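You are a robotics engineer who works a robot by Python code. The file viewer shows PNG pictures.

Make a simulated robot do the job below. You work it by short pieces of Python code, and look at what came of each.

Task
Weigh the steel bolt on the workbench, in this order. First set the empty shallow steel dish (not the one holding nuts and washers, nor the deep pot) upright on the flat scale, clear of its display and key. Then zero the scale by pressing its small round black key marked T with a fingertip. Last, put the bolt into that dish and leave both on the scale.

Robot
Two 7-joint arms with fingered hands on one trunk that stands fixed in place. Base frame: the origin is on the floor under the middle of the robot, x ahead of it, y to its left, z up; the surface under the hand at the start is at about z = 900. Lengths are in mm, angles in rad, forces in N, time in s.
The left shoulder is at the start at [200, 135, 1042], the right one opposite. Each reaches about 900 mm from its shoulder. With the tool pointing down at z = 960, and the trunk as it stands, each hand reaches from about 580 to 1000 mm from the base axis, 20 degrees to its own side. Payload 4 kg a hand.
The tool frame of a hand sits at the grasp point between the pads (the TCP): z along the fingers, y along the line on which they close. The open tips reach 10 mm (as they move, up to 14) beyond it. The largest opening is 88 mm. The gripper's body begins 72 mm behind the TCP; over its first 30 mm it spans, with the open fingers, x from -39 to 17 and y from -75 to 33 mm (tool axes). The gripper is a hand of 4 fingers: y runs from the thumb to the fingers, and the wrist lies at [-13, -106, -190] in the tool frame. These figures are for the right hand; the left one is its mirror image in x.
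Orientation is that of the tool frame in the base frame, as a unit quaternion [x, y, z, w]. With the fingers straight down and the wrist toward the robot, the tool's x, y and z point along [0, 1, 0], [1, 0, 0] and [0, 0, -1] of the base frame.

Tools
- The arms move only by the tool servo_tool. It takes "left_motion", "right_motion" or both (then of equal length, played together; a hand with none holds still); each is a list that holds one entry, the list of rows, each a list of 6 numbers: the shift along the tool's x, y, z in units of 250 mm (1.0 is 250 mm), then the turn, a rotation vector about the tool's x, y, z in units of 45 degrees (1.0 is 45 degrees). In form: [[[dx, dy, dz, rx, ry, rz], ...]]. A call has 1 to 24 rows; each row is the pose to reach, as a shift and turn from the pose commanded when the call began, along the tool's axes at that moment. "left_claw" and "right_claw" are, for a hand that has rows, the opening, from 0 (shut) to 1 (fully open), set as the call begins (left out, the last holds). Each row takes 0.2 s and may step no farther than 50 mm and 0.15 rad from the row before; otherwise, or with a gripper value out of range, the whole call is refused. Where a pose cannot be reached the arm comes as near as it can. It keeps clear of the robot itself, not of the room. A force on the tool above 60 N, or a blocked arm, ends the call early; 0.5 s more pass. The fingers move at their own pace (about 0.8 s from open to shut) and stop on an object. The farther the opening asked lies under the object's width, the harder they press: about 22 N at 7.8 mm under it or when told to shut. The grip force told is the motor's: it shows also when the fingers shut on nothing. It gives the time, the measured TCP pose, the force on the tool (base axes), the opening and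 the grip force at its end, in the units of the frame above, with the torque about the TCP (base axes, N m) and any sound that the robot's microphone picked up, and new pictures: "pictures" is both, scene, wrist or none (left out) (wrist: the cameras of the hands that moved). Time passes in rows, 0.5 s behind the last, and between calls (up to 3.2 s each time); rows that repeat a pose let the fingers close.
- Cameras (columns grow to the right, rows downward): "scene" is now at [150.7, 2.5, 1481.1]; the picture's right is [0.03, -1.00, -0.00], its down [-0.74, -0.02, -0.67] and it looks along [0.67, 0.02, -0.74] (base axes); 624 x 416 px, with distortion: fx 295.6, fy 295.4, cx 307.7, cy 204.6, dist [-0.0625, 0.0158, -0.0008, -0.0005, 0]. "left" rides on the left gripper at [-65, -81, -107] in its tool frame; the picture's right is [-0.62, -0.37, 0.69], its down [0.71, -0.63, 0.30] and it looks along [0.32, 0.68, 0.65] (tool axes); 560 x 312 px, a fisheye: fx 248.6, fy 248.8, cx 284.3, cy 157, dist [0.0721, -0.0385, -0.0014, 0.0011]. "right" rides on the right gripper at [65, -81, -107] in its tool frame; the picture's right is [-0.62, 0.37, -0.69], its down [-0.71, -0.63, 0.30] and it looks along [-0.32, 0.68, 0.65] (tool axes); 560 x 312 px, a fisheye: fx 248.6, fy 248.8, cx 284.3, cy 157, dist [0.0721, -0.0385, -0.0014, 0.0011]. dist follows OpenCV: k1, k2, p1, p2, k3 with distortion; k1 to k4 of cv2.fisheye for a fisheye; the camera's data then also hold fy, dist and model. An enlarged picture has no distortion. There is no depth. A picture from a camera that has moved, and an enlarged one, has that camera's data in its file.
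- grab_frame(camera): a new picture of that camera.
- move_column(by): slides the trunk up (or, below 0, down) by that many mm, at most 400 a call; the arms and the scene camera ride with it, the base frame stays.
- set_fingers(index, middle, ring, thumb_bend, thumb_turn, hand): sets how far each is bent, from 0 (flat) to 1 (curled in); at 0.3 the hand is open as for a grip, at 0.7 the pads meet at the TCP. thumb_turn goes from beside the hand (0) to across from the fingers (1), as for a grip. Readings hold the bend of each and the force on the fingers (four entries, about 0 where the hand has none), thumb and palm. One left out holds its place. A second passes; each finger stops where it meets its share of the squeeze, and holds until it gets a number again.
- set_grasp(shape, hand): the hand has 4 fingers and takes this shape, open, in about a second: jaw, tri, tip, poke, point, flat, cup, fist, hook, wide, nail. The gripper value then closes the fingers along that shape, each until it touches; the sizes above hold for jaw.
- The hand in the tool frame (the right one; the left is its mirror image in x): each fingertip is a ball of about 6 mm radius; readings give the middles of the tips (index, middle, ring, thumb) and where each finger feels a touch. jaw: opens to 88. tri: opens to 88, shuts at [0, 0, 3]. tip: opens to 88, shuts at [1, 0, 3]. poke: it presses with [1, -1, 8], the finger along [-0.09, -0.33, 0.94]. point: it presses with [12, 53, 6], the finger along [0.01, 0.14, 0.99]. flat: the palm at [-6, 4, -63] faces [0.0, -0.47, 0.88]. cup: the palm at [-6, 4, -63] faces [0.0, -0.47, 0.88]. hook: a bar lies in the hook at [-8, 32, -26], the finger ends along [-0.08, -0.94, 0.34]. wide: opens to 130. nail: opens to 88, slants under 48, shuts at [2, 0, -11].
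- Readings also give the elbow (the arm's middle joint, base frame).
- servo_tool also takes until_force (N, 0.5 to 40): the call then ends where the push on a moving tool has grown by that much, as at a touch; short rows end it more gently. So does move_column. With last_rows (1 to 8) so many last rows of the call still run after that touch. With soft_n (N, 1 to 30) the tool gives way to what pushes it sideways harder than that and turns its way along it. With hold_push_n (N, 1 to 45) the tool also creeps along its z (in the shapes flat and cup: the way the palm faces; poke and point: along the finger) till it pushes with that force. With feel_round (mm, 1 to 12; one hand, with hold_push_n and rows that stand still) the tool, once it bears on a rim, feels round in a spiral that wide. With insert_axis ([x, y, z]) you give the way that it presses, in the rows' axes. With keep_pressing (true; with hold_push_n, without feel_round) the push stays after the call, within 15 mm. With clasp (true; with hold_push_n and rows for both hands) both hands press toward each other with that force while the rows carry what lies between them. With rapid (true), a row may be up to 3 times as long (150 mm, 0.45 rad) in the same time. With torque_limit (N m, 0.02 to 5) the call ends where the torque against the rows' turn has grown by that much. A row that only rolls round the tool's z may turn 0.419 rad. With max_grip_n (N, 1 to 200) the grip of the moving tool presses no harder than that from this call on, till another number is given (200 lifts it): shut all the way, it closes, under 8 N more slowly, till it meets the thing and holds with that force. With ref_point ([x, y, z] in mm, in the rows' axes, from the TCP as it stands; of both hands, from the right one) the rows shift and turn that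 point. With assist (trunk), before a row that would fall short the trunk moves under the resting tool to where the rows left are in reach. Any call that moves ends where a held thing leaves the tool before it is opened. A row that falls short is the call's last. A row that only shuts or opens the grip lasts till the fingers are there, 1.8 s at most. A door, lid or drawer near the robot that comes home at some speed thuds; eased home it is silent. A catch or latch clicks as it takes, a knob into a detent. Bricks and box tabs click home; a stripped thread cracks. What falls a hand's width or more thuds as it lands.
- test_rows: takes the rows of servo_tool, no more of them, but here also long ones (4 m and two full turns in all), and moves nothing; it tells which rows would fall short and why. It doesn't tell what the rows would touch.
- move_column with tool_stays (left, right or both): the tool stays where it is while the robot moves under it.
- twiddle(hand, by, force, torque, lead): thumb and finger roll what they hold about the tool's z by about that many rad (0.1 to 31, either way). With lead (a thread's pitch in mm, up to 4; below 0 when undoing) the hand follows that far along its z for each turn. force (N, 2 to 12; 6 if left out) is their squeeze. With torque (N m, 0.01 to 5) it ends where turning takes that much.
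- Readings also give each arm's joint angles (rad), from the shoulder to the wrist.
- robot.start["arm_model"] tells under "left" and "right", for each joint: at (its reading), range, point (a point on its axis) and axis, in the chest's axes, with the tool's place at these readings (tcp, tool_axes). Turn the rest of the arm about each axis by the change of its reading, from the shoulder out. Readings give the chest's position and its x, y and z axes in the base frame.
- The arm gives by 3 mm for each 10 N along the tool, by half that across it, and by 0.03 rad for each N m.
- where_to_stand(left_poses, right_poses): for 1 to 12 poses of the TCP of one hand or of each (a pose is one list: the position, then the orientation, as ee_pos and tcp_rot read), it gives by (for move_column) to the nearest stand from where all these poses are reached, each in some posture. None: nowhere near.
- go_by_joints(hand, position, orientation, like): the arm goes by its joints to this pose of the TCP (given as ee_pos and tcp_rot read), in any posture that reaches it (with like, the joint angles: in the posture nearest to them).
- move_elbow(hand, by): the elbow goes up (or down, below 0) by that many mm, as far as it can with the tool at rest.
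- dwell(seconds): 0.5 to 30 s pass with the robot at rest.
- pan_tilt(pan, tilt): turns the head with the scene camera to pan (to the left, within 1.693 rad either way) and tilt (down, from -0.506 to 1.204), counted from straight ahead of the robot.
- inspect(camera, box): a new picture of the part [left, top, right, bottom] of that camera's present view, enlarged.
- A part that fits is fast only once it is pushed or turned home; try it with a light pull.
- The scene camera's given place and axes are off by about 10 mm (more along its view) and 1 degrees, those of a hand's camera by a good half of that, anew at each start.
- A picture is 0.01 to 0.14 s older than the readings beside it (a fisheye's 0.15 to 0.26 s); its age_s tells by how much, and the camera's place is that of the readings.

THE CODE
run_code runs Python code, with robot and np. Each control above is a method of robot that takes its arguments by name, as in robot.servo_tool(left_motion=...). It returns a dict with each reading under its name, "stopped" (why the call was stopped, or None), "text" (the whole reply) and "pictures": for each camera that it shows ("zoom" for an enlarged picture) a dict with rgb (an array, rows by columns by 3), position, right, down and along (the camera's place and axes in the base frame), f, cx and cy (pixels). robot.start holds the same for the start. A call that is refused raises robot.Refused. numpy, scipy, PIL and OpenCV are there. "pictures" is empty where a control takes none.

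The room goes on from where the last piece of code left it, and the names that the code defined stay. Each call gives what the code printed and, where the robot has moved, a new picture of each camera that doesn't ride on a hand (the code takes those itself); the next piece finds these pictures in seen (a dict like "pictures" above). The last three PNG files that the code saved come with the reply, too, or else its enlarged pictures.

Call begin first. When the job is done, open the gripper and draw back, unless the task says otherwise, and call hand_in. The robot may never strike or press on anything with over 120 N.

Request:
begin()

```text
The code runs in /workdir/runs/start0.
time_s: 0.0
left_ee_pos: [583.6, 263.4, 1143.3]
left_tcp_rot: [0.707, 0.707, 0.0, 0.0]
left_wrist_force: [0.6, 0.1, -0.1]
left_wrist_torque: [-0.01, 0.0, 0.02]
left_opening: 88.0
left_grip_force: 0.0
left_shape: jaw
left_bend: [0.3, 0.3, 0.3, 0.3, 0.97]
left_finger forces: [0.0, 0.0, 0.0, 0.1, 0.0, 0.0]
left_fingertips: [[-5.3, 48.8, 2.0], [8.6, 50.7, 3.3], [23.5, 50.2, -0.2], [-0.4, -50.3, 1.5]]
left_joint angles: [0.3, -0.12, -0.157, 2.023, 0.407, 0.686, -0.705]
left_elbow: [192.4, 141.2, 1401.4]
right_ee_pos: [441.1, -257.1, 1193.7]
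right_tcp_rot: [0.707, 0.707, -0.001, 0.0]
right_wrist_force: [0.0, 0.0, 0.2]
right_wrist_torque: [0.0, 0.01, 0.01]
right_opening: 87.6
right_grip_force: 0.0
right_shape: jaw
right_bend: [0.3, 0.3, 0.3, 0.3, 0.97]
right_finger forces: [0.0, 0.1, 0.1, 0.0, 0.1, 0.0]
right_fingertips: [[5.2, 49.0, 1.3], [-9.1, 49.4, 3.1], [-22.9, 49.3, -0.5], [0.4, -49.7, 0.9]]
right_joint angles: [-0.335, -0.667, -0.557, 2.143, -0.241, 0.946, -0.154]
right_elbow: [16.3, -220.2, 1345.5]
trunk travel left (down, up): [-497.0, 273.0]
chest position: [201.4, 1.0, 1041.2]
chest axes: [[1.0, 0.0, -0.0009], [0.0, 1.0, 0.0001], [0.0009, -0.0001, 1.0]]
head pan, tilt: [0.03, 0.829]
at 0 s; pictures: scene
```

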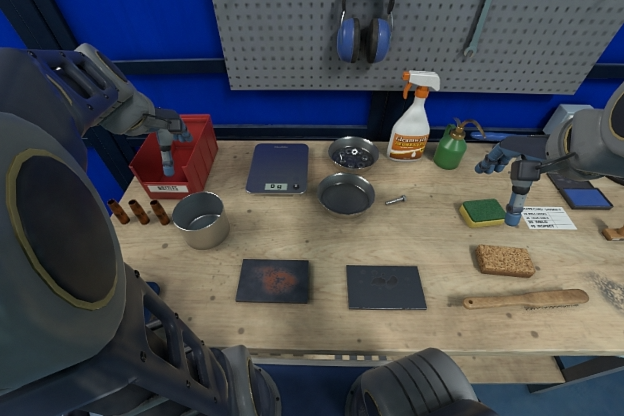

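```python
import numpy as np, cv2
from PIL import Image
print(robot.start.keys())
print({k:v for k,v in robot.start['pictures']['scene'].items() if k!='rgb'})
print(robot.start['arm_model'])
r=robot.inspect(camera='scene',box=[230,120,420,245])
print(r['text'])
z1=r['pictures']['zoom']
print({k:v for k,v in z1.items() if k!='rgb'}, z1['rgb'].shape)
r=robot.inspect(camera='scene',box=[240,135,320,205]); z2=r['pictures']['zoom']
r=robot.inspect(camera='scene',box=[310,160,414,230]); z3=r['pictures']['zoom']
```

```text
dict_keys(['stopped', 'text', 'time_s', 'left_ee_pos', 'left_tcp_rot', 'left_wrist_force', 'left_wrist_torque', 'left_opening', 'left_grip_force', 'left_shape', 'left_bend', 'left_finger forces', 'left_fingertips', 'left_joint angles', 'left_elbow', 'right_ee_pos', 'right_tcp_rot', 'right_wrist_force', 'right_wrist_torque', 'right_opening', 'right_grip_force', 'right_shape', 'right_bend', 'right_finger forces', 'right_fingertips', 'right_joint angles', 'right_elbow', 'trunk travel left (down, up)', 'chest position', 'chest axes', 'head pan, tilt', 'pictures', 'arm_model'])
{'position': array([ 150.7,    2.5, 1481.1]), 'right': array([ 2.960e-02, -9.996e-01, -1.000e-04]), 'down': array([-0.7378, -0.0218, -0.6746]), 'along': array([ 0.6744,  0.02  , -0.7381]), 'f': 295.6, 'cx': 307.7, 'cy': 204.6, 'fy': 295.4, 'dist': array([-0.0625,  0.0158, -0.0008, -0.0005,  0.    ]), 'model': 'radial', 'age_s': 0.082}
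{'left': {'at': [0.29967, -0.11956, -0.15778, 2.02266, 0.40579, 0.68626, -0.70546], 'range': [[-2.16421, 2.16421], [-1.46608, 2.05949], [-2.56563, 2.56563], [0.03491, 2.56563], [-2.86234, 2.86234], [-2.00713, 2.00713], [-3.00197, 3.00197]], 'point': [[-0.8, 135.1, -149.6], [-0.9, 135.1, 0.4], [-13.3, 131.3, 107.8], [-9.3, 138.7, 362.6], [88.3, 186.6, 364.2], [273.2, 275.9, 293.2], [315.4, 275.9, 237.3]], 'axis': [[-0.0009, 0.0001, 1.0], [-0.2953, 0.9554, -0.0003], [0.1148, 0.0352, -0.9928], [-0.4406, 0.8975, -0.0192], [-0.8511, -0.4109, 0.3268], [-0.5175, 0.7613, -0.3907], [-0.6025, 0.0, 0.7981]], 'slides': [False, False, False, False, False, False, False], 'tcp': [379.3, 263.3, 103.5], 'tool_axes': [[0.0, 1.0, 0.0], [1.0, 0.0, 0.0009], [0.0009, 0.0, -1.0]]}, 'right': {'at': [-0.33545, -0.66724, -0.55641, 2.14361, -0.24068, 0.94684, -0.15341], 'range': [[-2.16421, 2.16421], [-1.46608, 2.05949], [-2.56563, 2.56563], [0.03491, 2.56563], [-2.86234, 2.86234], [-2.00713, 2.00713], [-3.00197, 3.00197]], 'point': [[-0.8, -134.9, -149.5], [-0.9, -134.9, 0.5], [-64.2, -157.0, 85.3], [-182.0, -218.7, 302.8], [-82.7, -243.3, 339.5], [132.9, -270.3, 343.2], [175.1, -270.3, 287.3]], 'axis': [[0.0009, -0.0001, -1.0], [-0.3291, 0.9443, -0.0003], [-0.5851, -0.2037, 0.785], [0.1119, 0.9384, 0.3269], [0.9921, -0.1242, 0.0169], [0.1221, 0.9882, 0.0921], [0.6025, -0.0001, -0.7981]], 'slides': [False, False, False, False, False, False, False], 'tcp': [239.0, -257.7, 153.5], 'tool_axes': [[0.0001, 1.0, 0.0], [1.0, -0.0001, 0.0009], [0.0009, 0.0, -1.0]]}}
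3.25 times; it has an f, cx and cy of its own
{'position': array([ 150.7,    2.5, 1481.1]), 'right': array([ 2.960e-02, -9.996e-01, -1.000e-04]), 'down': array([-0.7378, -0.0218, -0.6746]), 'along': array([ 0.6744,  0.02  , -0.7381]), 'f': 959.7, 'cx': 254.3, 'cy': 279.7, 'age_s': 0.082} (414, 624, 3)
at 0 s; pictures: 002_zoom.png, 003_zoom.png, 004_zoom.png
```

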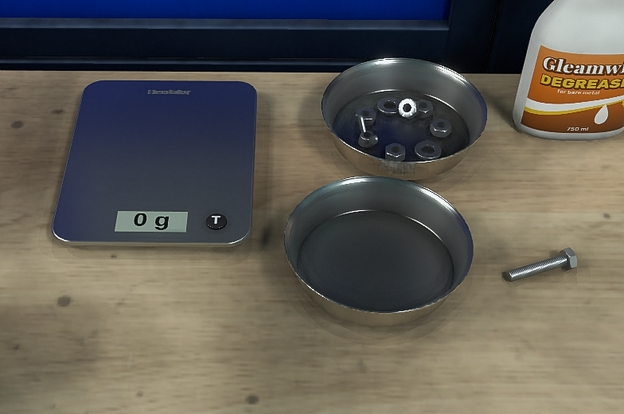

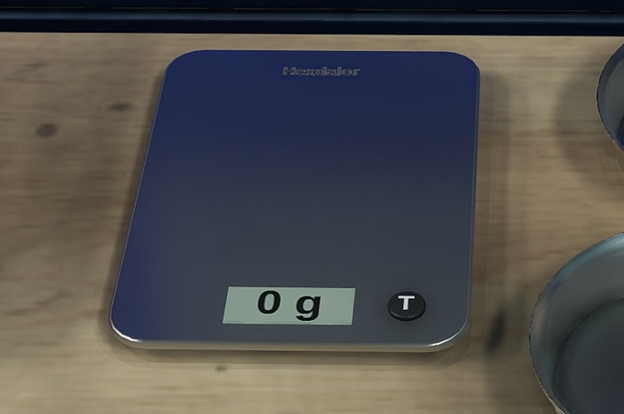

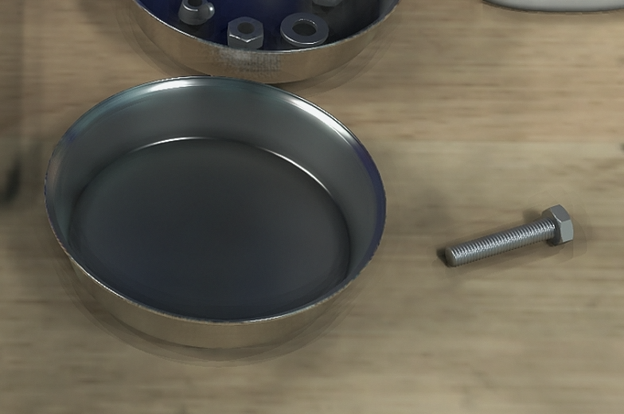

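```python
from scipy.spatial.transform import Rotation as Rot
np.set_printoptions(precision=1,suppress=True)
def ray(p,u,v):
    fx=p['f']; fy=p.get('fy',fx)
    K=np.array([[fx,0,p['cx']],[0,fy,p['cy']],[0,0,1.]])
    pt=np.array([[[u,v]]],float)
    m=p.get('model')
    if m is None or 'dist' not in p: x,y=(u-p['cx'])/fx,(v-p['cy'])/fy
    elif m=='radial': x,y=cv2.undistortPoints(pt,K,np.array(p['dist']))[0,0]
    else: x,y=cv2.fisheye.undistortPoints(pt,K,np.array(p['dist'])[:4])[0,0]
    d=x*np.array(p['right'])+y*np.array(p['down'])+np.array(p['along'])
    return np.array(p['position']),d/np.linalg.norm(d)
def hit(p,u,v,z):
    o,d=ray(p,u,v); return o+d*(z-o[2])/d[2]
def proj(p,P):
    P=np.atleast_2d(np.array(P,float))-np.array(p['position'])
    c=np.stack([P@p['right'],P@p['down'],P@p['along']],1)
    fx=p['f']; fy=p.get('fy',fx)
    K=np.array([[fx,0,p['cx']],[0,fy,p['cy']],[0,0,1.]])
    m=p.get('model')
    if m is None or 'dist' not in p: return np.stack([c[:,0]/c[:,2]*fx+p['cx'],c[:,1]/c[:,2]*fy+p['cy']],1)
    if m=='radial': return cv2.projectPoints(c,np.zeros(3),np.zeros(3),K,np.array(p['dist']))[0][:,0]
    return cv2.fisheye.projectPoints(c[None],np.zeros(3),np.zeros(3),K,np.array(p['dist'])[:4])[0][0]
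def tri(obs):
    A=np.zeros((3,3));b=np.zeros(3)
    rs=[ray(*o) for o in obs]
    for o,d in rs:
        M=np.eye(3)-np.outer(d,d);A+=M;b+=M@o
    X=np.linalg.solve(A,b)
    return X,[np.linalg.norm(np.cross(X-o,d)) for o,d in rs]
for n,uv in dict(FL=(170,52),FR=(480,52),NL=(108,340),NR=(470,342),key=(406,304),d1=(228,287),d2=(355,288),d3=(222,324),d4=(352,325)).items():
    print(n,hit(z2,*uv,918))
for n,uv in dict(L=(45,195),R=(386,205),F=(210,76),N=(225,322)).items():
    print(n,hit(z3,*uv,930),hit(z3,*uv,940))
print('bolt',hit(z3,450,257,904),hit(z3,570,222,906))
print('dish2',[hit(z1,*uv,930) for uv in [(321,105),(487,108),(400,59),(405,163)]])
for h in ['left','right']:
    r=robot.grab_frame(camera=h); p=r['pictures'][h]; Image.fromarray(p['rgb']).save(h+'.png')
```

```text
FL [923.8 191.  918. ]
FR [928.7  23.2 918. ]
NL [704.3 186.7 918. ]
NR [707.8  21.6 918. ]
key [731.8  52.1 918. ]
d1 [740.8 136.4 918. ]
d2 [741.9  76.7 918. ]
d3 [716.1 136.1 918. ]
d4 [717.2  76.2 918. ]
L [696.3  -5.5 930. ] [686.4  -5.3 940. ]
R [ 694.6 -157.2  930. ] [ 684.7 -154.4  940. ]
F [778.8 -83.7 930. ] [767.4 -82.2 940. ]
N [623.9 -81.4 930. ] [615.3 -79.9 940. ]
bolt [ 688.  -189.7  904. ] [ 709.8 -247.5  906. ]
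dish2 [array([876.9, -38.3, 930. ]), array([ 876.9, -192.5,  930. ]), array([ 952.9, -117.3,  930. ]), array([ 796.5, -110.3,  930. ])]
at 0 s; pictures: left.png, right.png
```

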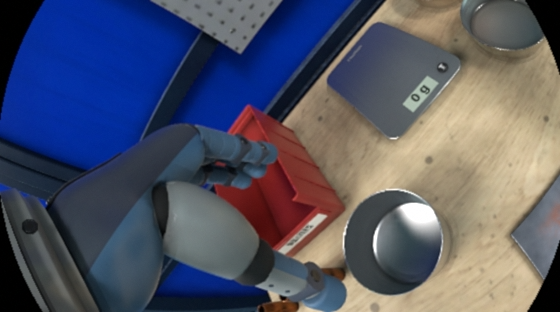

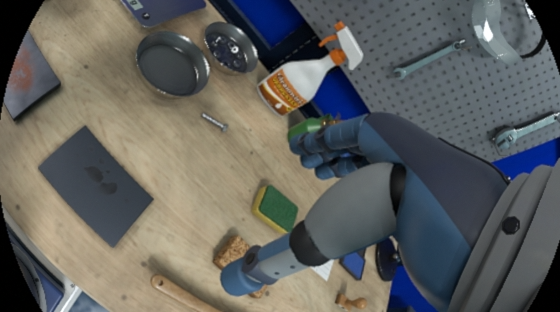

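```python
zl=robot.inspect(camera='left',box=[320,0,560,150])['pictures']['zoom']
zr=robot.inspect(camera='right',box=[110,0,290,140])['pictures']['zoom']
for p in (zl,zr): print({k:v for k,v in p.items() if k!='rgb'}, p['rgb'].shape)
```

```text
{'position': array([ 500.8,  197.3, 1251.5]), 'right': array([-0.4, -0.6, -0.7]), 'down': array([-0.6,  0.7, -0.3]), 'along': array([ 0.7,  0.3, -0.7]), 'f': 264.6, 'cx': -7.6, 'cy': 567.3, 'age_s': 0.211} (560, 560, 3)
{'position': array([ 360.2, -192.8, 1302.4]), 'right': array([ 0.4, -0.6,  0.7]), 'down': array([-0.6, -0.7, -0.3]), 'along': array([ 0.7, -0.3, -0.7]), 'f': 566.9, 'cx': 545.2, 'cy': 544.6, 'age_s': 0.197} (560, 560, 3)
at 0 s; pictures: 007_zoom.png, 008_zoom.png
```

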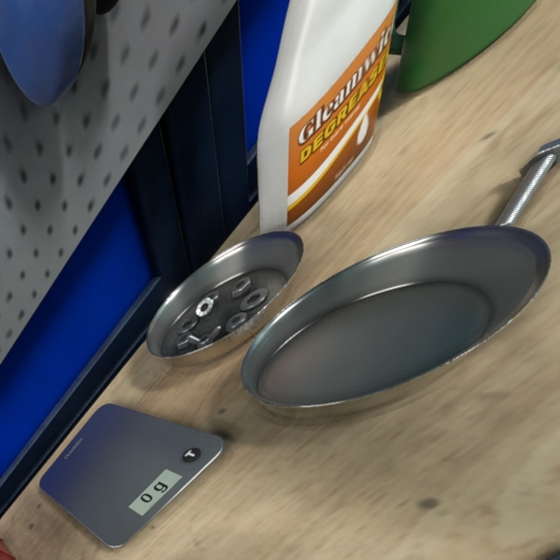

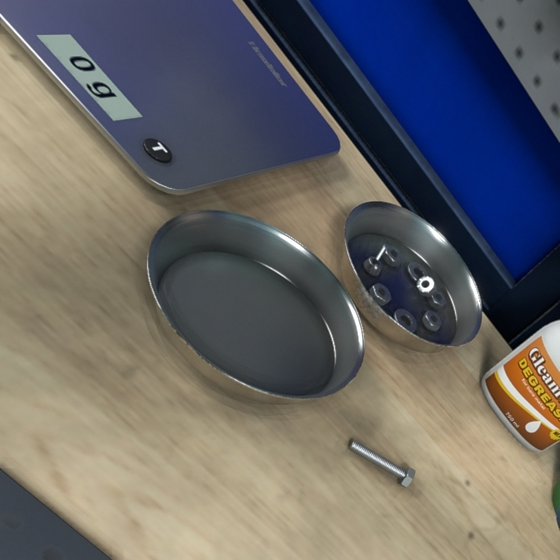

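```python
print('key',tri([(z2,406,303),(zl,191,455),(zr,158,149)]), tri([(zl,191,455),(zr,158,149)]))
print('bolt tip',tri([(z3,450,257),(zr,353,444)]))
print('bolt head',tri([(z3,560,224),(zr,408,477)]))
print('knot',tri([(z1,252,400),(zl,429,504)]))
from scipy.optimize import least_squares
rim={'s':(z3,[(45,195),(386,205),(210,76),(225,322),(100,288),(330,297),(100,106),(330,117)]),
'r':(zr,[(147,265),(205,210),(364,345),(300,398),(290,237),(200,357),(340,285),(160,310)]),
'l':(zl,[(242,375),(290,406),(551,260),(490,225),(400,250),(300,303),(450,363),(520,312)])}
def fitrim(obs,x0):
    def res(x):
        out=[]
        for p,pts in obs:
            th=np.linspace(0,2*np.pi,1440)
            C=np.stack([x[0]+x[3]*np.cos(th),x[1]+x[3]*np.sin(th),x[2]+0*th],1)
            for uv in pts:
                P=hit(p,*uv,x[2]); out.append(np.hypot(P[0]-x[0],P[1]-x[1])-x[3])
        return out
    s=least_squares(res,x0);return s.x,np.abs(s.fun).max()
for ks in ['sr','sl','rl','srl']:
    print(ks,fitrim([rim[k] for k in ks],[690,-80,935,75]))
for nm,p in [('l',zl),('r',zr)]:
    print(nm, [hit(p,*uv,918) for uv in ([(191,455),(100,402),(37,487),(115,551),(228,437)] if nm=='l' else [(158,149),(344,150),(170,197)])])
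```

```text
key (array([718.9,  53.7, 924.6]), [np.float64(5.276324744744672), np.float64(6.4827075790553765), np.float64(1.229236839588595)]) (array([718.2,  55. , 921.6]), [np.float64(3.7715408664059464), np.float64(3.771540866405746)])
bolt tip (array([ 675.7, -186.6,  913.8]), [np.float64(2.4272173302820317), np.float64(2.4272173302817905)])
bolt head (array([ 688.3, -235.7,  922.5]), [np.float64(3.013711915808837), np.float64(3.0137119158086287)])
knot (array([549.5,  20. , 909.8]), [np.float64(5.7851772092960045), np.float64(5.7851772092960125)])
sr (array([675.6, -78.5, 951.9,  73.3]), np.float64(4.928257654143422))
sl (array([674.3, -74. , 949.3,  73.2]), np.float64(12.26005235893895))
rl (array([674.9, -75.3, 944.8,  73.7]), np.float64(9.218154676524136))
srl (array([676.9, -76. , 946.7,  73.8]), np.float64(13.267895878968773))
l [array([716.2,  55.3, 918. ]), array([916. ,  29.3, 918. ]), array([901.1, 198.3, 918. ]), array([693.6, 194.8, 918. ]), array([699. ,  24.7, 918. ])]
r [array([726.8,  58. , 918. ]), array([914.7,  26.5, 918. ]), array([703.5,  24.5, 918. ])]
at 0 s; pictures: none, as the robot has not moved
```

```python
S=dict(robot.start)
def upd(r):
    for k,v in r.items():
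        if k not in('pictures',): S[k]=v
    return r
def pose(h): return np.array(S[h+'_ee_pos'],float),Rot.from_quat(S[h+'_tcp_rot'])
R0=Rot.from_matrix(np.array([[0,1,0],[1,0,0],[0,0,-1.]]).T)
def ori(yaw=0,pitch=0,roll=0):
    # pitch>0: fingers point forward (along tool y heading); roll about heading
    return Rot.from_euler('z',yaw,degrees=True)*Rot.from_euler('x',roll,degrees=True)*Rot.from_euler('y',-pitch,degrees=True)*R0
def rows_to(h,P,R=None,step=40,astep=0.12,hold=0,n=None):
    p0,r0=pose(h)
    if R is None: R=r0
    d=r0.inv().apply(np.array(P,float)-p0); w=(r0.inv()*R).as_rotvec()
    if n is None: n=max(1,int(np.ceil(max(np.linalg.norm(d)/step,np.linalg.norm(w)/astep))))
    rows=[list(d*i/n/250)+list(w*i/n/(np.pi/4)) for i in range(1,n+1)]
    rows+= [rows[-1]]*hold
    return [[float(x) for x in r] for r in rows]
def show(r,h):
    p,R=pose(h)
    print('t',r.get('time_s'),'stop',r['stopped'],'pos',p,'z',np.round(R.apply([0,0,1]),3).tolist(),'F',S[h+'_wrist_force'],'T',S[h+'_wrist_torque'],'open',S[h+'_opening'],'grip',S[h+'_grip_force'],'ff',S[h+'_finger forces'])
def move(h,P,R=None,step=40,astep=0.12,hold=0,claw=None,pictures='none',n=None,**kw):
    rows=rows_to(h,P,R,step,astep,hold,n)
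    a={h+'_motion':[rows],'pictures':pictures,**kw}
    if claw is not None: a[h+'_claw']=claw
    r=upd(robot.servo_tool(**a)); show(r,h)
    for line in r['text'].split('\n'):
        if any(w in line.lower() for w in ['sound','short','heard','thud','click']): print('  >>',line)
    return r
def test(h,P,R=None,**k):
    return robot.test_rows(**{h+'_motion':[rows_to(h,P,R,**k)]})['text']
views=[]
def snap(h,save=None):
    p=robot.grab_frame(camera=h)['pictures'][h]
    p['tcp']=pose(h); p['hand']=h
    views.append(p)
    if save: Image.fromarray(p['rgb']).resize((1120,624),Image.LANCZOS).save(save)
    return p
snap('right'); snap('left')
print(test('right',[560,-180,1100],ori(0,0)))
r=move('right',[560,-180,1100],ori(0,0),hold=2)
print(r['text'])
snap('right','a.png')
```

```text
every row is in reach
right fingertips at the last pose, as now bent (base frame): [[608.0, -176.0, 1100.0], [609.0, -190.0, 1099.0], [609.0, -204.0, 1102.0], [509.0, -181.0, 1100.0]]
t 2.1 stop None pos [ 558.5 -178.6 1099.4] z [-0.001, -0.001, -1.0] F [0.5, 0.2, -0.3] T [-0.02, -0.03, -0.01] open 88.0 grip 0.1 ff [0.1, 0.0, 0.1, 0.0, 0.0, 0.1]
time_s: 2.1
left_ee_pos: [583.8, 263.4, 1143.5]
left_tcp_rot: [0.707, 0.707, 0.0, -0.001]
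left_wrist_force: [-0.4, -0.6, -0.1]
left_mean force: [0.03, 0.09, 0.08]
left_wrist_torque: [0.01, 0.0, 0.02]
left_opening: 88.0
left_grip_force: 0.0
left_shape: jaw
left_bend: [0.3, 0.3, 0.3, 0.3, 0.97]
left_finger forces: [0.0, 0.0, 0.0, 0.0, 0.1, 0.0]
left_fingertips: [[-5.3, 48.8, 2.0], [8.6, 50.7, 3.3], [23.5, 50.2, -0.2], [-0.4, -50.3, 1.5]]
left_joint angles: [0.3, -0.119, -0.157, 2.021, 0.405, 0.688, -0.703]
left_elbow: [192.4, 141.2, 1401.4]
right_ee_pos: [558.5, -178.6, 1099.4]
right_tcp_rot: [0.707, 0.707, -0.001, 0.0]
right_wrist_force: [0.5, 0.2, -0.3]
right_mean force: [0.07, -0.04, 0.13]
right_wrist_torque: [-0.02, -0.03, -0.01]
right_opening: 88.0
right_grip_force: 0.1
right_shape: jaw
right_bend: [0.3, 0.3, 0.3, 0.3, 0.97]
right_finger forces: [0.1, 0.0, 0.1, 0.0, 0.0, 0.1]
right_fingertips: [[5.2, 49.0, 1.3], [-9.1, 49.4, 3.1], [-22.9, 49.3, -0.5], [0.4, -49.7, 0.9]]
right_joint angles: [-0.445, -0.276, -0.545, 2.264, -0.14, 0.476, -0.026]
right_elbow: [146.2, -179.1, 1396.8]
right joints allow a turn about the tool's z of: [3.142, -2.967]
trunk travel left (down, up): [-497.0, 273.0]
chest position: [201.6, 1.1, 1041.1]
chest axes: [[1.0, 0.0001, -0.001], [-0.0001, 1.0, 0.0], [0.001, 0.0, 1.0]]
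head pan, tilt: [0.03, 0.829]
at 2 s; pictures: scene, a.png
```

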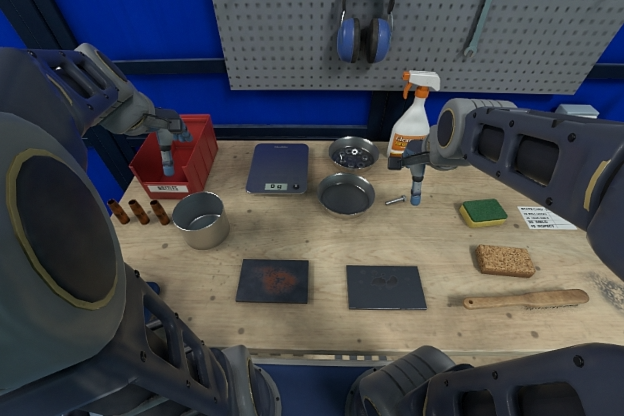

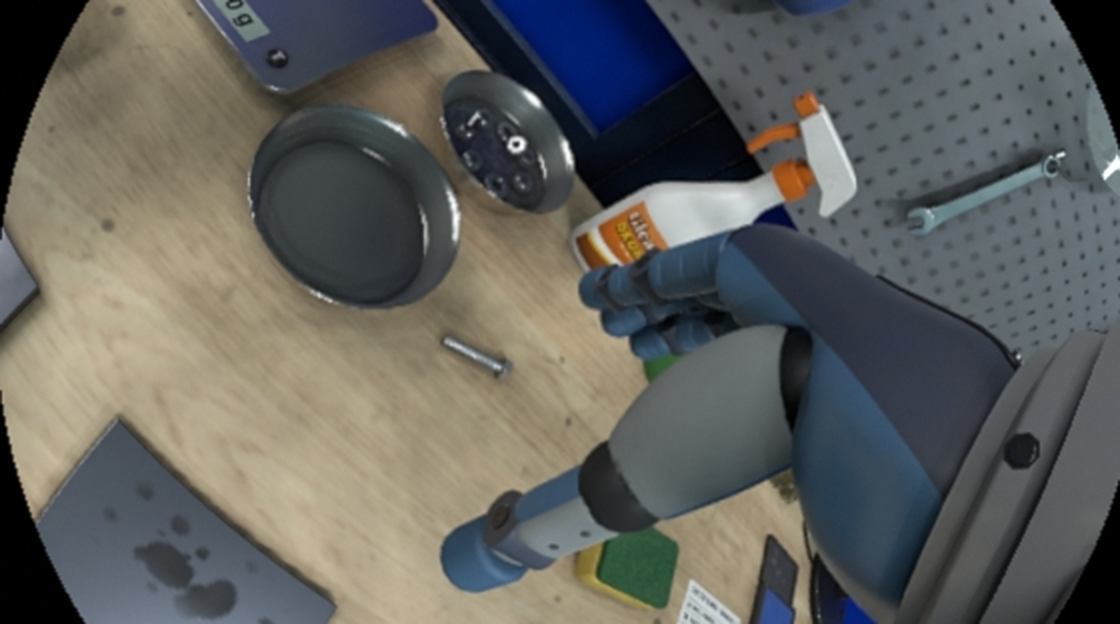

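```python
for i,(P,R) in enumerate([([600,-60,1060],ori(0,0)),([660,-130,1040],ori(25,0)),([690,20,1050],ori(35,10)),([680,40,1030],ori(5,0)),([620,-120,1020],ori(-10,-10))]):
    t=test('right',P,R); print(t.split('\n')[0])
    if not t.startswith('every'): continue
    move('right',P,R,hold=2)
    snap('right',f'v{i}.png')
ims=[v['rgb'] for v in views[-5:]]+[views[2]['rgb']]
Image.fromarray(np.vstack([np.hstack(ims[0:2]),np.hstack(ims[2:4]),np.hstack(ims[4:6])])).save('m.png')
```

```text
every row is in reach
t 3.4 stop None pos [ 601.5  -61.8 1062.6] z [-0.003, 0.0, -1.0] F [-0.2, -0.2, 0.7] T [-0.01, -0.04, 0.02] open 88.0 grip 0.1 ff [0.0, 0.0, 0.0, 0.0, 0.1, 0.1]
every row is in reach
t 4.8 stop None pos [ 657.3 -128.3 1041. ] z [0.009, 0.004, -1.0] F [0.0, -0.5, 0.0] T [-0.03, -0.03, -0.02] open 88.0 grip 0.0 ff [0.0, 0.0, 0.0, 0.0, 0.0, 0.0]
every row is in reach
t 6.3 stop None pos [ 691.8   17.1 1048.3] z [0.138, 0.101, -0.985] F [0.2, 0.4, 0.3] T [0.02, 0.01, 0.0] open 88.0 grip 0.0 ff [0.1, 0.0, 0.0, 0.0, 0.0, 0.1]
every row is in reach
t 7.8 stop None pos [ 680.2   41.  1030. ] z [0.0, -0.003, -1.0] F [0.2, 0.9, 0.1] T [-0.01, 0.0, 0.03] open 88.0 grip 0.0 ff [0.0, 0.1, 0.0, 0.0, 0.0, 0.1]
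every row is in reach
t 9.3 stop None pos [ 619.4 -121.1 1020.2] z [-0.173, 0.029, -0.985] F [-0.4, 1.2, 0.3] T [0.0, 0.02, 0.01] open 88.0 grip 0.0 ff [0.0, 0.1, 0.1, 0.1, 0.0, 0.1]
at 9 s; pictures: scene, v3.png, v4.png, m.png
```

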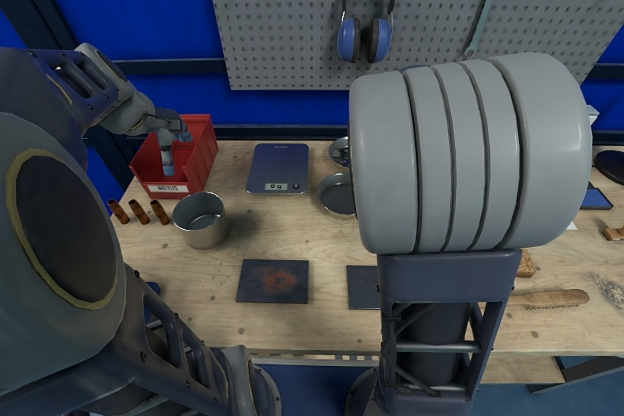

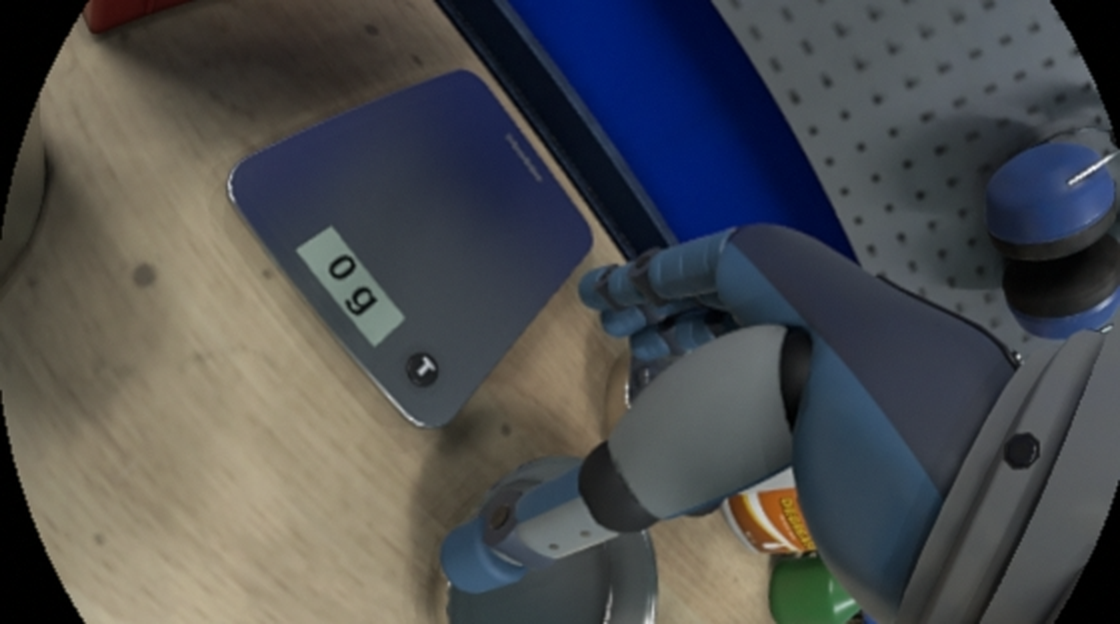

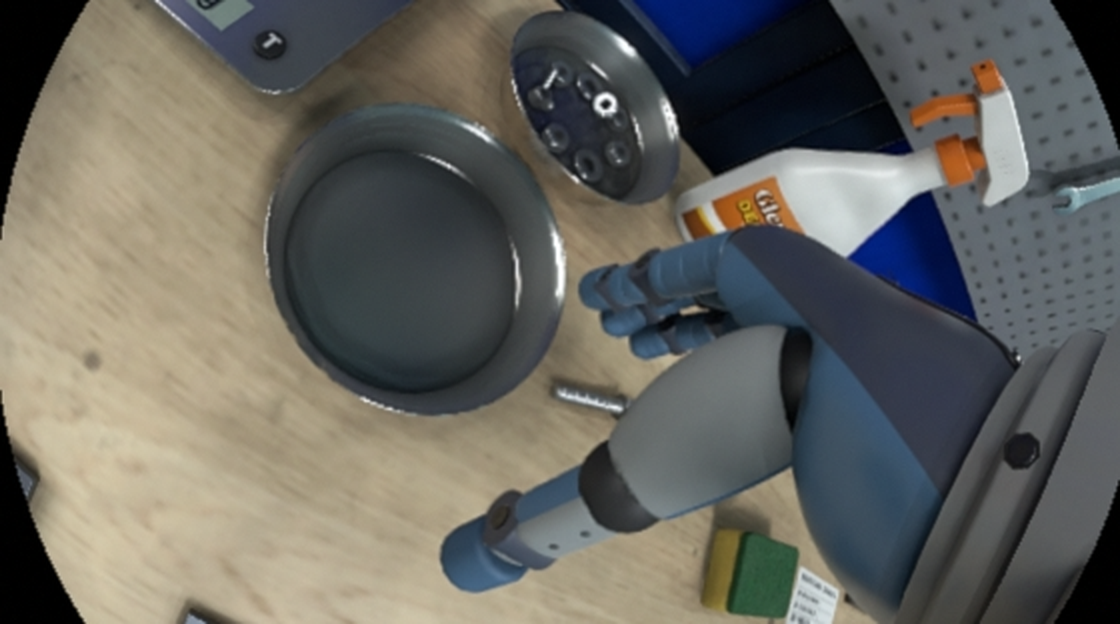

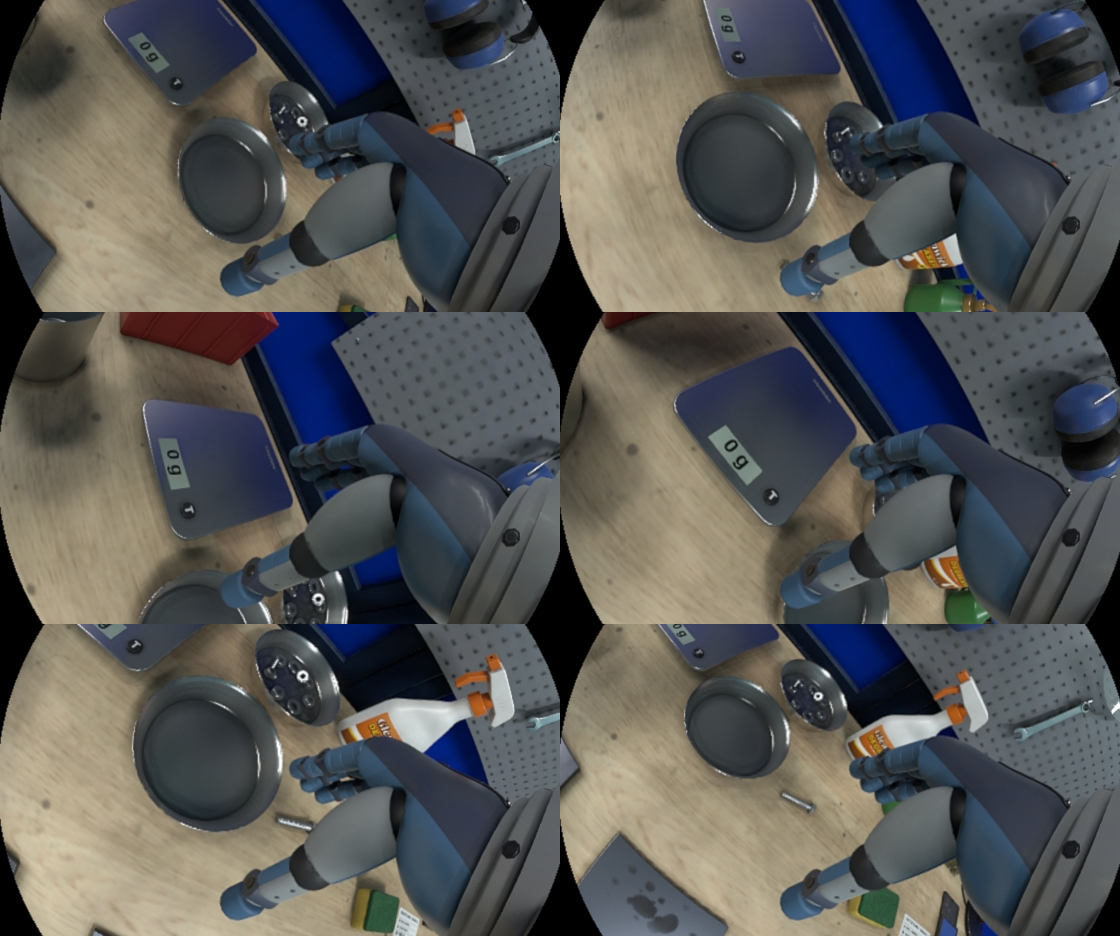

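```python
def corr(p,x,Rt=None):
    # apply camera mount correction x (dx,dy,dz in cam axes mm; rotvec in cam axes rad)
    q=dict(p); M=np.stack([p['right'],p['down'],p['along']],1)
    U,_,Vt=np.linalg.svd(M); M=U@Vt
    q['position']=np.array(p['position'])+M@x[:3]
    M2=M@Rot.from_rotvec(x[3:]).as_matrix()
    q['right'],q['down'],q['along']=M2.T
    return q
obs={'key':{3:(176,83.5),4:(178.5,57.5),5:(188.5,198.5),6:(211,184.5),7:(134.5,22),2:(139,29)},
'A':{3:(89,204),4:(23,199),5:(31,278),7:(45.5,180),2:(53.5,112.5)},
'B':{5:(84,119),6:(72,137)},
'W':{3:(302.5,121),5:(319.5,287.5),7:(302.5,52),2:(258,72)},
'dFL':{3:(146,33),5:(176,127),6:(166,113)},
'dNL':{3:(128,44),5:(158.5,126.5),6:(148,124.5)},
'dFR':{3:(168,63),5:(189,174),6:(202,159),4:(182,37),7:(126.5,3),2:(133.5,14)},
'dNR':{3:(153,73),5:(171.5,177.5),6:(187.5,173),4:(165,42),7:(110,14),2:(124,21)}}
def BA(obs,x0=np.zeros(6)):
    names=list(obs)
    X0=[tri([(views[i],*uv) for i,uv in obs[n].items()])[0] for n in names]
    def res(z):
        x=z[:6]; out=[]
        for j,n in enumerate(names):
            for i,uv in obs[n].items():
                out+=list(proj(corr(views[i],x),z[6+3*j:9+3*j])[0]-uv)
        out+=list(x[:3]/4*0.6)+list(x[3:]/0.01*0.6)
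        return np.array(out)
    s=least_squares(res,np.concatenate([x0,*X0]),loss='soft_l1',x_scale='jac')
    return s.x[:6],{n:s.x[6+3*j:9+3*j] for j,n in enumerate(names)},s.fun
xr,pts,f=BA(obs)
print(xr[:3],np.degrees(xr[3:]),np.sqrt(np.mean(f**2)),np.abs(f).max())
for n in pts: print(n,pts[n])
def ortho(p,x0,x1,y0,y1,z,s=2):
    xs=np.arange(x1,x0,-1/s); ys=np.arange(y1,y0,-1/s)
    X,Y=np.meshgrid(xs,ys,indexing='ij')
    uv=proj(p,np.stack([X.ravel(),Y.ravel(),np.full(X.size,z)],1)).reshape(*X.shape,2).astype(np.float32)
    return cv2.remap(p['rgb'],uv[...,0],uv[...,1],cv2.INTER_CUBIC)
ims=[ortho(corr(views[i],xr),480,960,-300,280,pts['A'][2],1) for i in [0,2,3,4,5,6]]
Image.fromarray(np.vstack([np.hstack(ims[0:3]),np.hstack(ims[3:6])])).save('m.png')
```

```text
[ 2.4  0.2 -4.6] [ 0.1  0.5 -0.4] 9.843369667533006 83.36787021967584
key [721.5  54.8 923.3]
A [552.9  19.1 901.2]
B [658.  195.3 844.1]
W [ 862.9 -115.6  937.6]
dFL [730.1 138.2 927.6]
dNL [710.3 140.  920.1]
dFR [728.8  80.3 929. ]
dNR [709.7  80.4 922.3]
at 9 s; pictures: m.png
```

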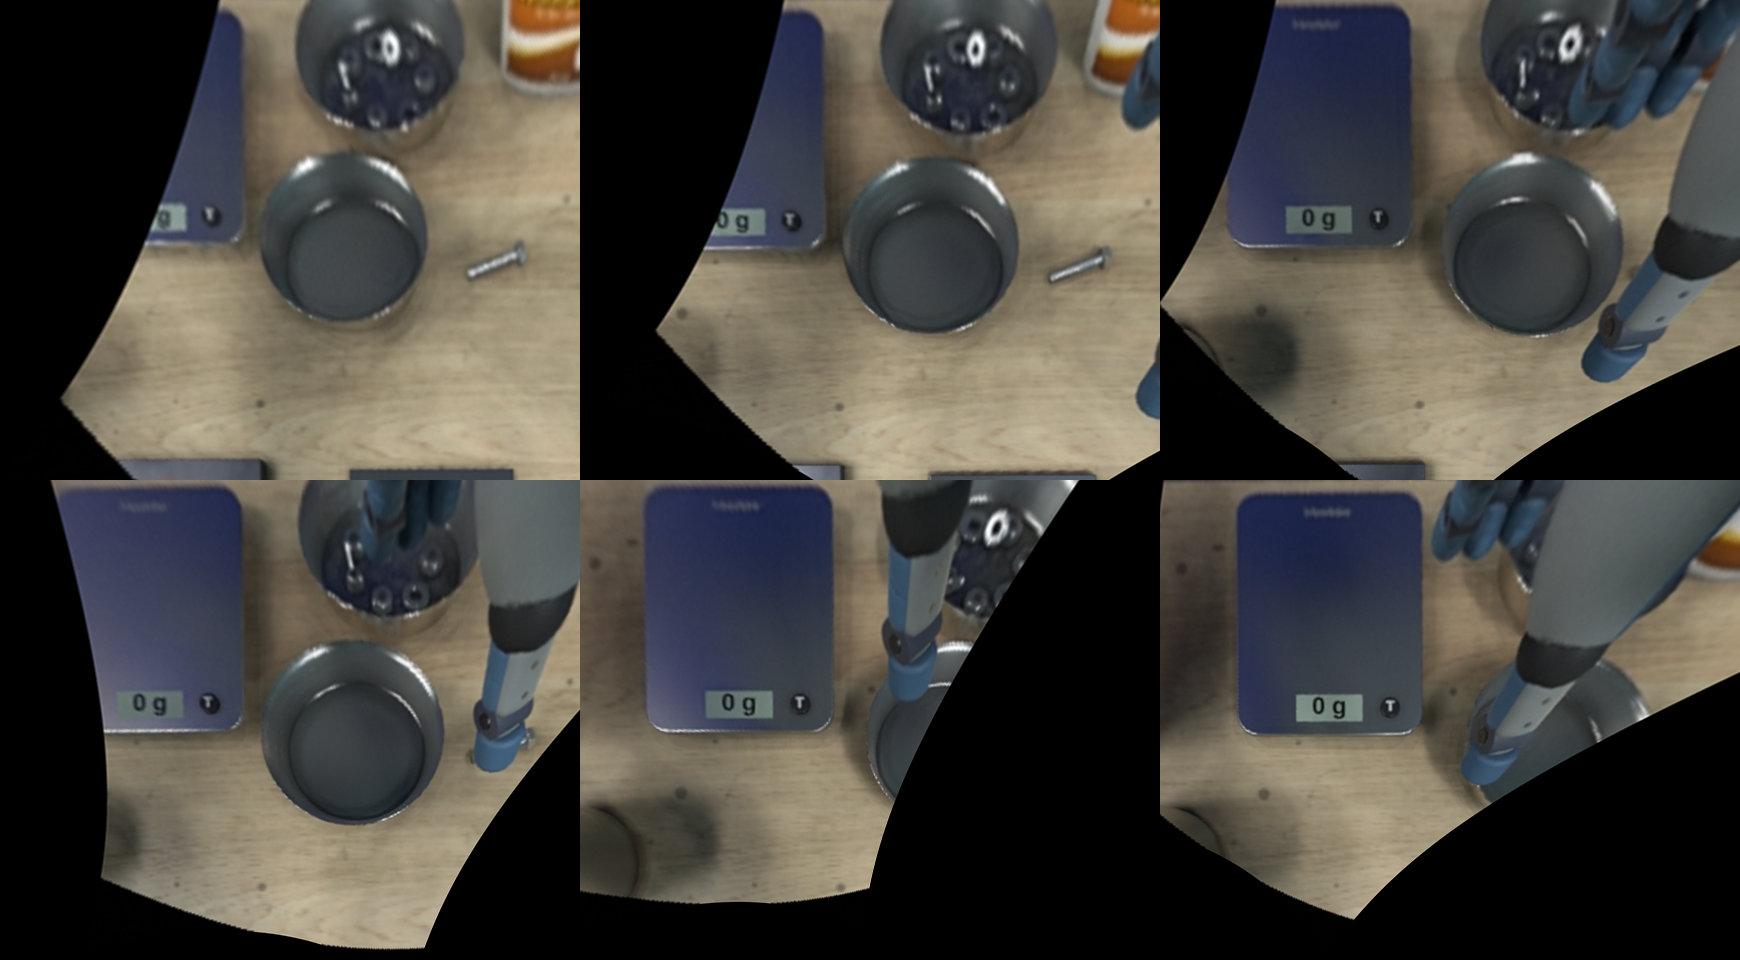

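```python
def patch(p,P,half,s=2):
    return ortho(p,P[0]-half,P[0]+half,P[1]-half,P[1]+half,P[2],s)
def g(im): return cv2.GaussianBlur(cv2.cvtColor(im,cv2.COLOR_RGB2GRAY).astype(np.float32),(0,0),1.5)
def match(pref,p,P,half,search=8,s=2):
    a=g(patch(pref,P,half,s)); b=g(patch(p,P,half+search,s))
    if (b<3).mean()>0.15: return None,0
    m=cv2.matchTemplate(b,a,cv2.TM_CCOEFF_NORMED); _,mx,_,(j,i)=cv2.minMaxLoc(m)
    if not(0<i<m.shape[0]-1 and 0<j<m.shape[1]-1): return None,0
    di=0.5*(m[i-1,j]-m[i+1,j])/(m[i-1,j]-2*m[i,j]+m[i+1,j]); dj=0.5*(m[i,j-1]-m[i,j+1])/(m[i,j-1]-2*m[i,j]+m[i,j+1])
    Q=np.array(P,float)+[-( (i+di)/s-search),-((j+dj)/s-search),0]
    return proj(p,Q)[0],mx
feat={'key':([721.5,54.8,923],13,6),'disp':([720,108,922],18,6),'dR':([720,82,922],15,6),'dL':([720,138,922],15,6),'A':([553,19,901],9,7),'B':([647,178,901],10,6),'bolt':([692,-214,905],32,2),'logo':([890,108,922],22,6),
'plateA':([492,20,905],14,2),'C':([873,262,901],10,6),'W':([862,-115,937],12,7)}
for it in range(2):
    obs={}
    for n,(P,half,ref) in feat.items():
        o={}
        for i in [0,2,3,4,5,6,7]:
            uv,sc=match(corr(views[ref],xr),corr(views[i],xr),P,half)
            if uv is not None and sc>0.75: o[i]=uv
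        if len(o)>=2: obs[n]=o
    xr,pts,f=BA(obs)
    print(xr[:3],np.degrees(xr[3:]).round(2).tolist(),np.sqrt(np.mean(f**2)),np.abs(f).max())
    for n in pts: print(n,pts[n],list(obs[n]))
```

```text
[ 4.9 -0.5 -3.4] [-0.18, -0.16, -0.25] 0.649067505293873 1.9785466450258014
key [720.9  55.5 925.2] [0, 2, 3, 4, 5, 6, 7]
disp [718.  107.6 926.3] [2, 3, 5, 6]
dR [719.9  82.2 923.1] [0, 2, 3, 4, 5, 6]
dL [716.3 136.3 929.5] [3, 5, 6]
A [553.2  19.8 902.6] [0, 2, 3, 4, 7]
B [645.6 176.3 907.6] [2, 3, 5, 6]
bolt [ 683.8 -210.5  913.9] [0, 2]
logo [884.3 107.6 925.8] [3, 4, 5, 6]
plateA [493.   27.6 892.5] [0, 2, 3]
C [859.5 253.6 912.6] [5, 6]
W [ 865.2 -115.6  931.2] [0, 2, 3, 5, 7]
[ 5.1 -0.7 -3.5] [-0.17, -0.11, -0.31] 0.6406428722176475 2.0709563260819266
key [721.6  55.5 925.5] [0, 2, 3, 4, 5, 6, 7]
disp [717.4 107.3 928.7] [3, 5, 6]
dR [720.4  82.4 923.4] [0, 2, 3, 4, 5, 6]
dL [716.6 136.4 929.8] [3, 5, 6]
A [553.5  19.  902.8] [0, 2, 3, 4, 7]
B [645.7 175.8 907.8] [2, 3, 5, 6]
bolt [ 685.4 -211.   915.7] [0, 2]
logo [887.5 108.2 926. ] [3, 4, 5, 6]
plateA [494.   25.6 892.8] [0, 2, 3]
C [860.1 254.  913.4] [5, 6]
W [ 868.3 -115.3  932.3] [0, 2, 3, 5, 7]
at 9 s; pictures: none, as the robot has not moved
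```

```python
rimpts={2:[(124.5,92),(131,70),(160,52.5),(190,58),(218,83),(229.5,112),(218,143),(185,153.5),(150,141),(131,117)],
7:[(133,122),(146,82),(178,58),(202,52),(240,62),(270,93),(283,135),(275,173),(248,201),(212,207),(172,193),(143,162)],
4:[(117.5,160),(130,118),(170,92),(215,101),(248,135),(258,175),(243,222),(200,241),(160,231),(128,200)],
3:[(178,172),(186,138),(215,117),(255,128),(280,158),(287,188),(275,228),(240,243),(203,228),(184,202)]}
ob=[(corr(views[i],xr),v) for i,v in rimpts.items()]
x,e=fitrim(ob,[680,-78,945,73]); print(x,e)
def edgefit(x,idx,iters=3):
    x=np.array(x,float)
    return x
ims=[]
for i in [0,2,3,4,7,5]:
    p=corr(views[i],xr)
    im=ortho(p,x[0]-100,x[0]+100,x[1]-100,x[1]+100,x[2],2.5).copy()
    for a in np.arange(0,360,10):
        cv2.circle(im,(int(round(250+2.5*x[3]*np.cos(np.radians(a)))),int(round(250+2.5*x[3]*np.sin(np.radians(a))))),1,(255,0,0),-1)
    ims.append(im)
Image.fromarray(np.vstack([np.hstack(ims[0:3]),np.hstack(ims[3:6])])).save('m.png')
dish=x
```

```text
[680.7 -78.6 946.9  75. ] 5.7670754110012155
at 9 s; pictures: m.png
```

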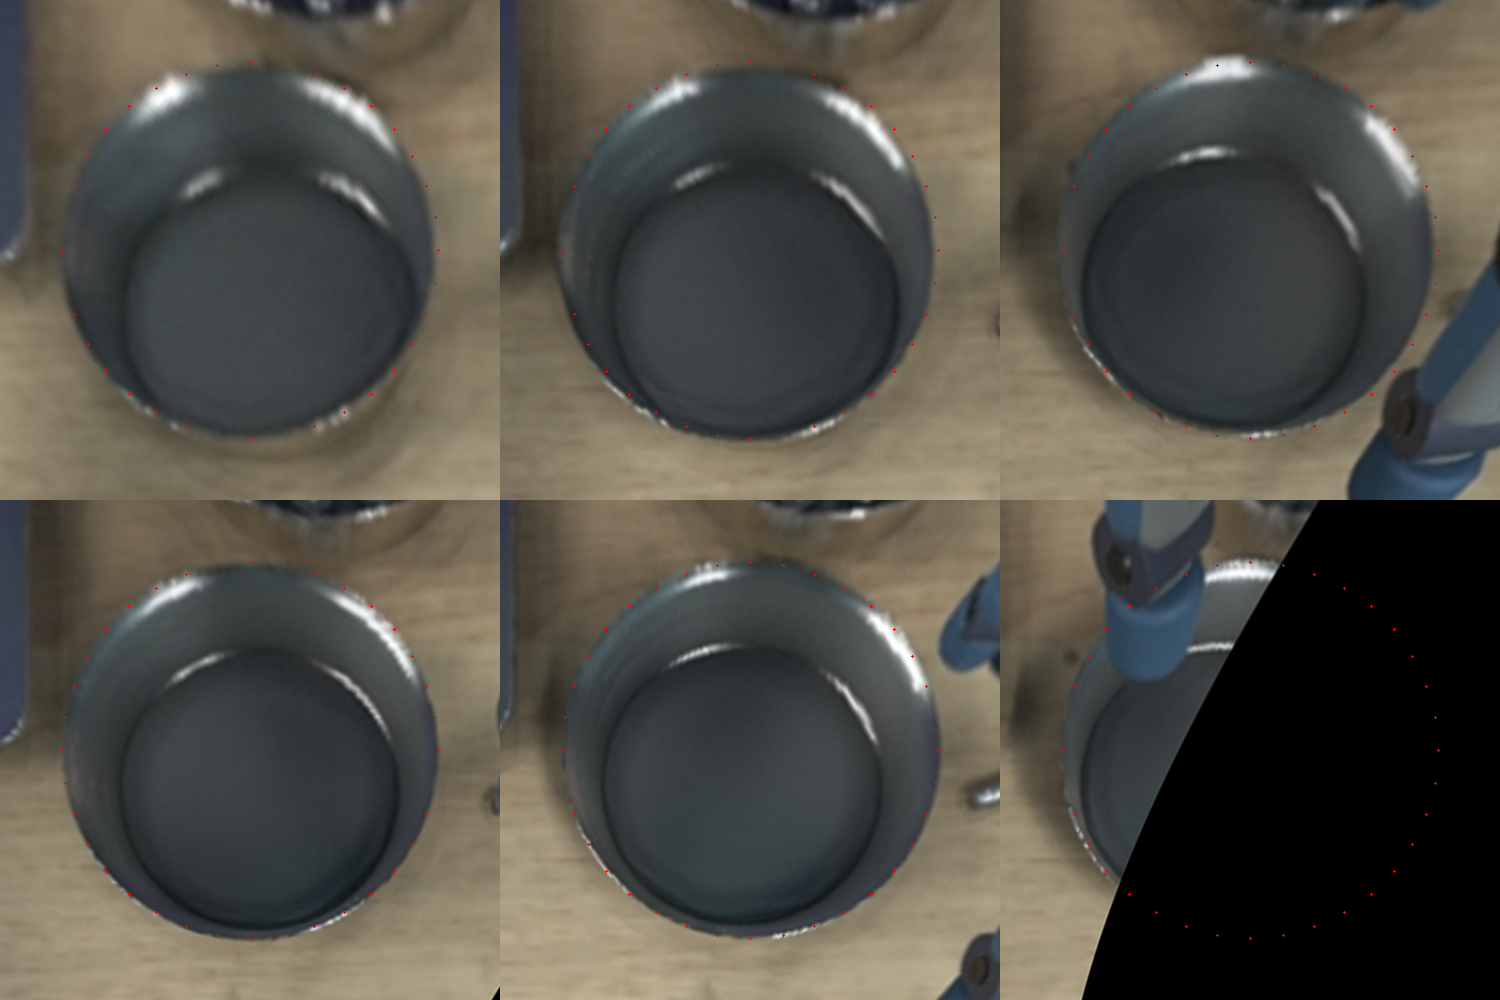

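```python
def grid(p,x0,x1,y0,y1,z,s=2.5,gs=20):
    im=ortho(p,x0,x1,y0,y1,z,s).copy(); o=im.copy()
    for X in np.arange(np.ceil(x0/gs)*gs,x1,gs):
        r=int(round((x1-X)*s)); cv2.line(o,(0,r),(im.shape[1],r),(255,255,0),1)
    for Y in np.arange(np.ceil(y0/gs)*gs,y1,gs):
        c=int(round((y1-Y)*s)); cv2.line(o,(c,0),(c,im.shape[0]),(255,255,0),1)
    im=cv2.addWeighted(im,0.75,o,0.25,0)
    for X in np.arange(np.ceil(x0/gs)*gs,x1,gs):
        cv2.putText(im,str(int(X)),(0,int(round((x1-X)*s))+4),0,0.35,(255,0,0),1)
    for Y in np.arange(np.ceil(y0/gs)*gs,y1,gs):
        cv2.putText(im,str(int(Y)),(int(round((y1-Y)*s))-10,10),0,0.35,(255,0,0),1)
    return im
a=np.hstack([grid(corr(views[i],xr),680,940,0,210,924) for i in [3,5,6]])
Image.fromarray(a).save('m.png')
a=np.hstack([grid(corr(views[i],xr),590,790,-180,20,905) for i in [3,4,7]])
Image.fromarray(a).save('m2.png')
```

```text
at 9 s; pictures: m.png, m2.png
```

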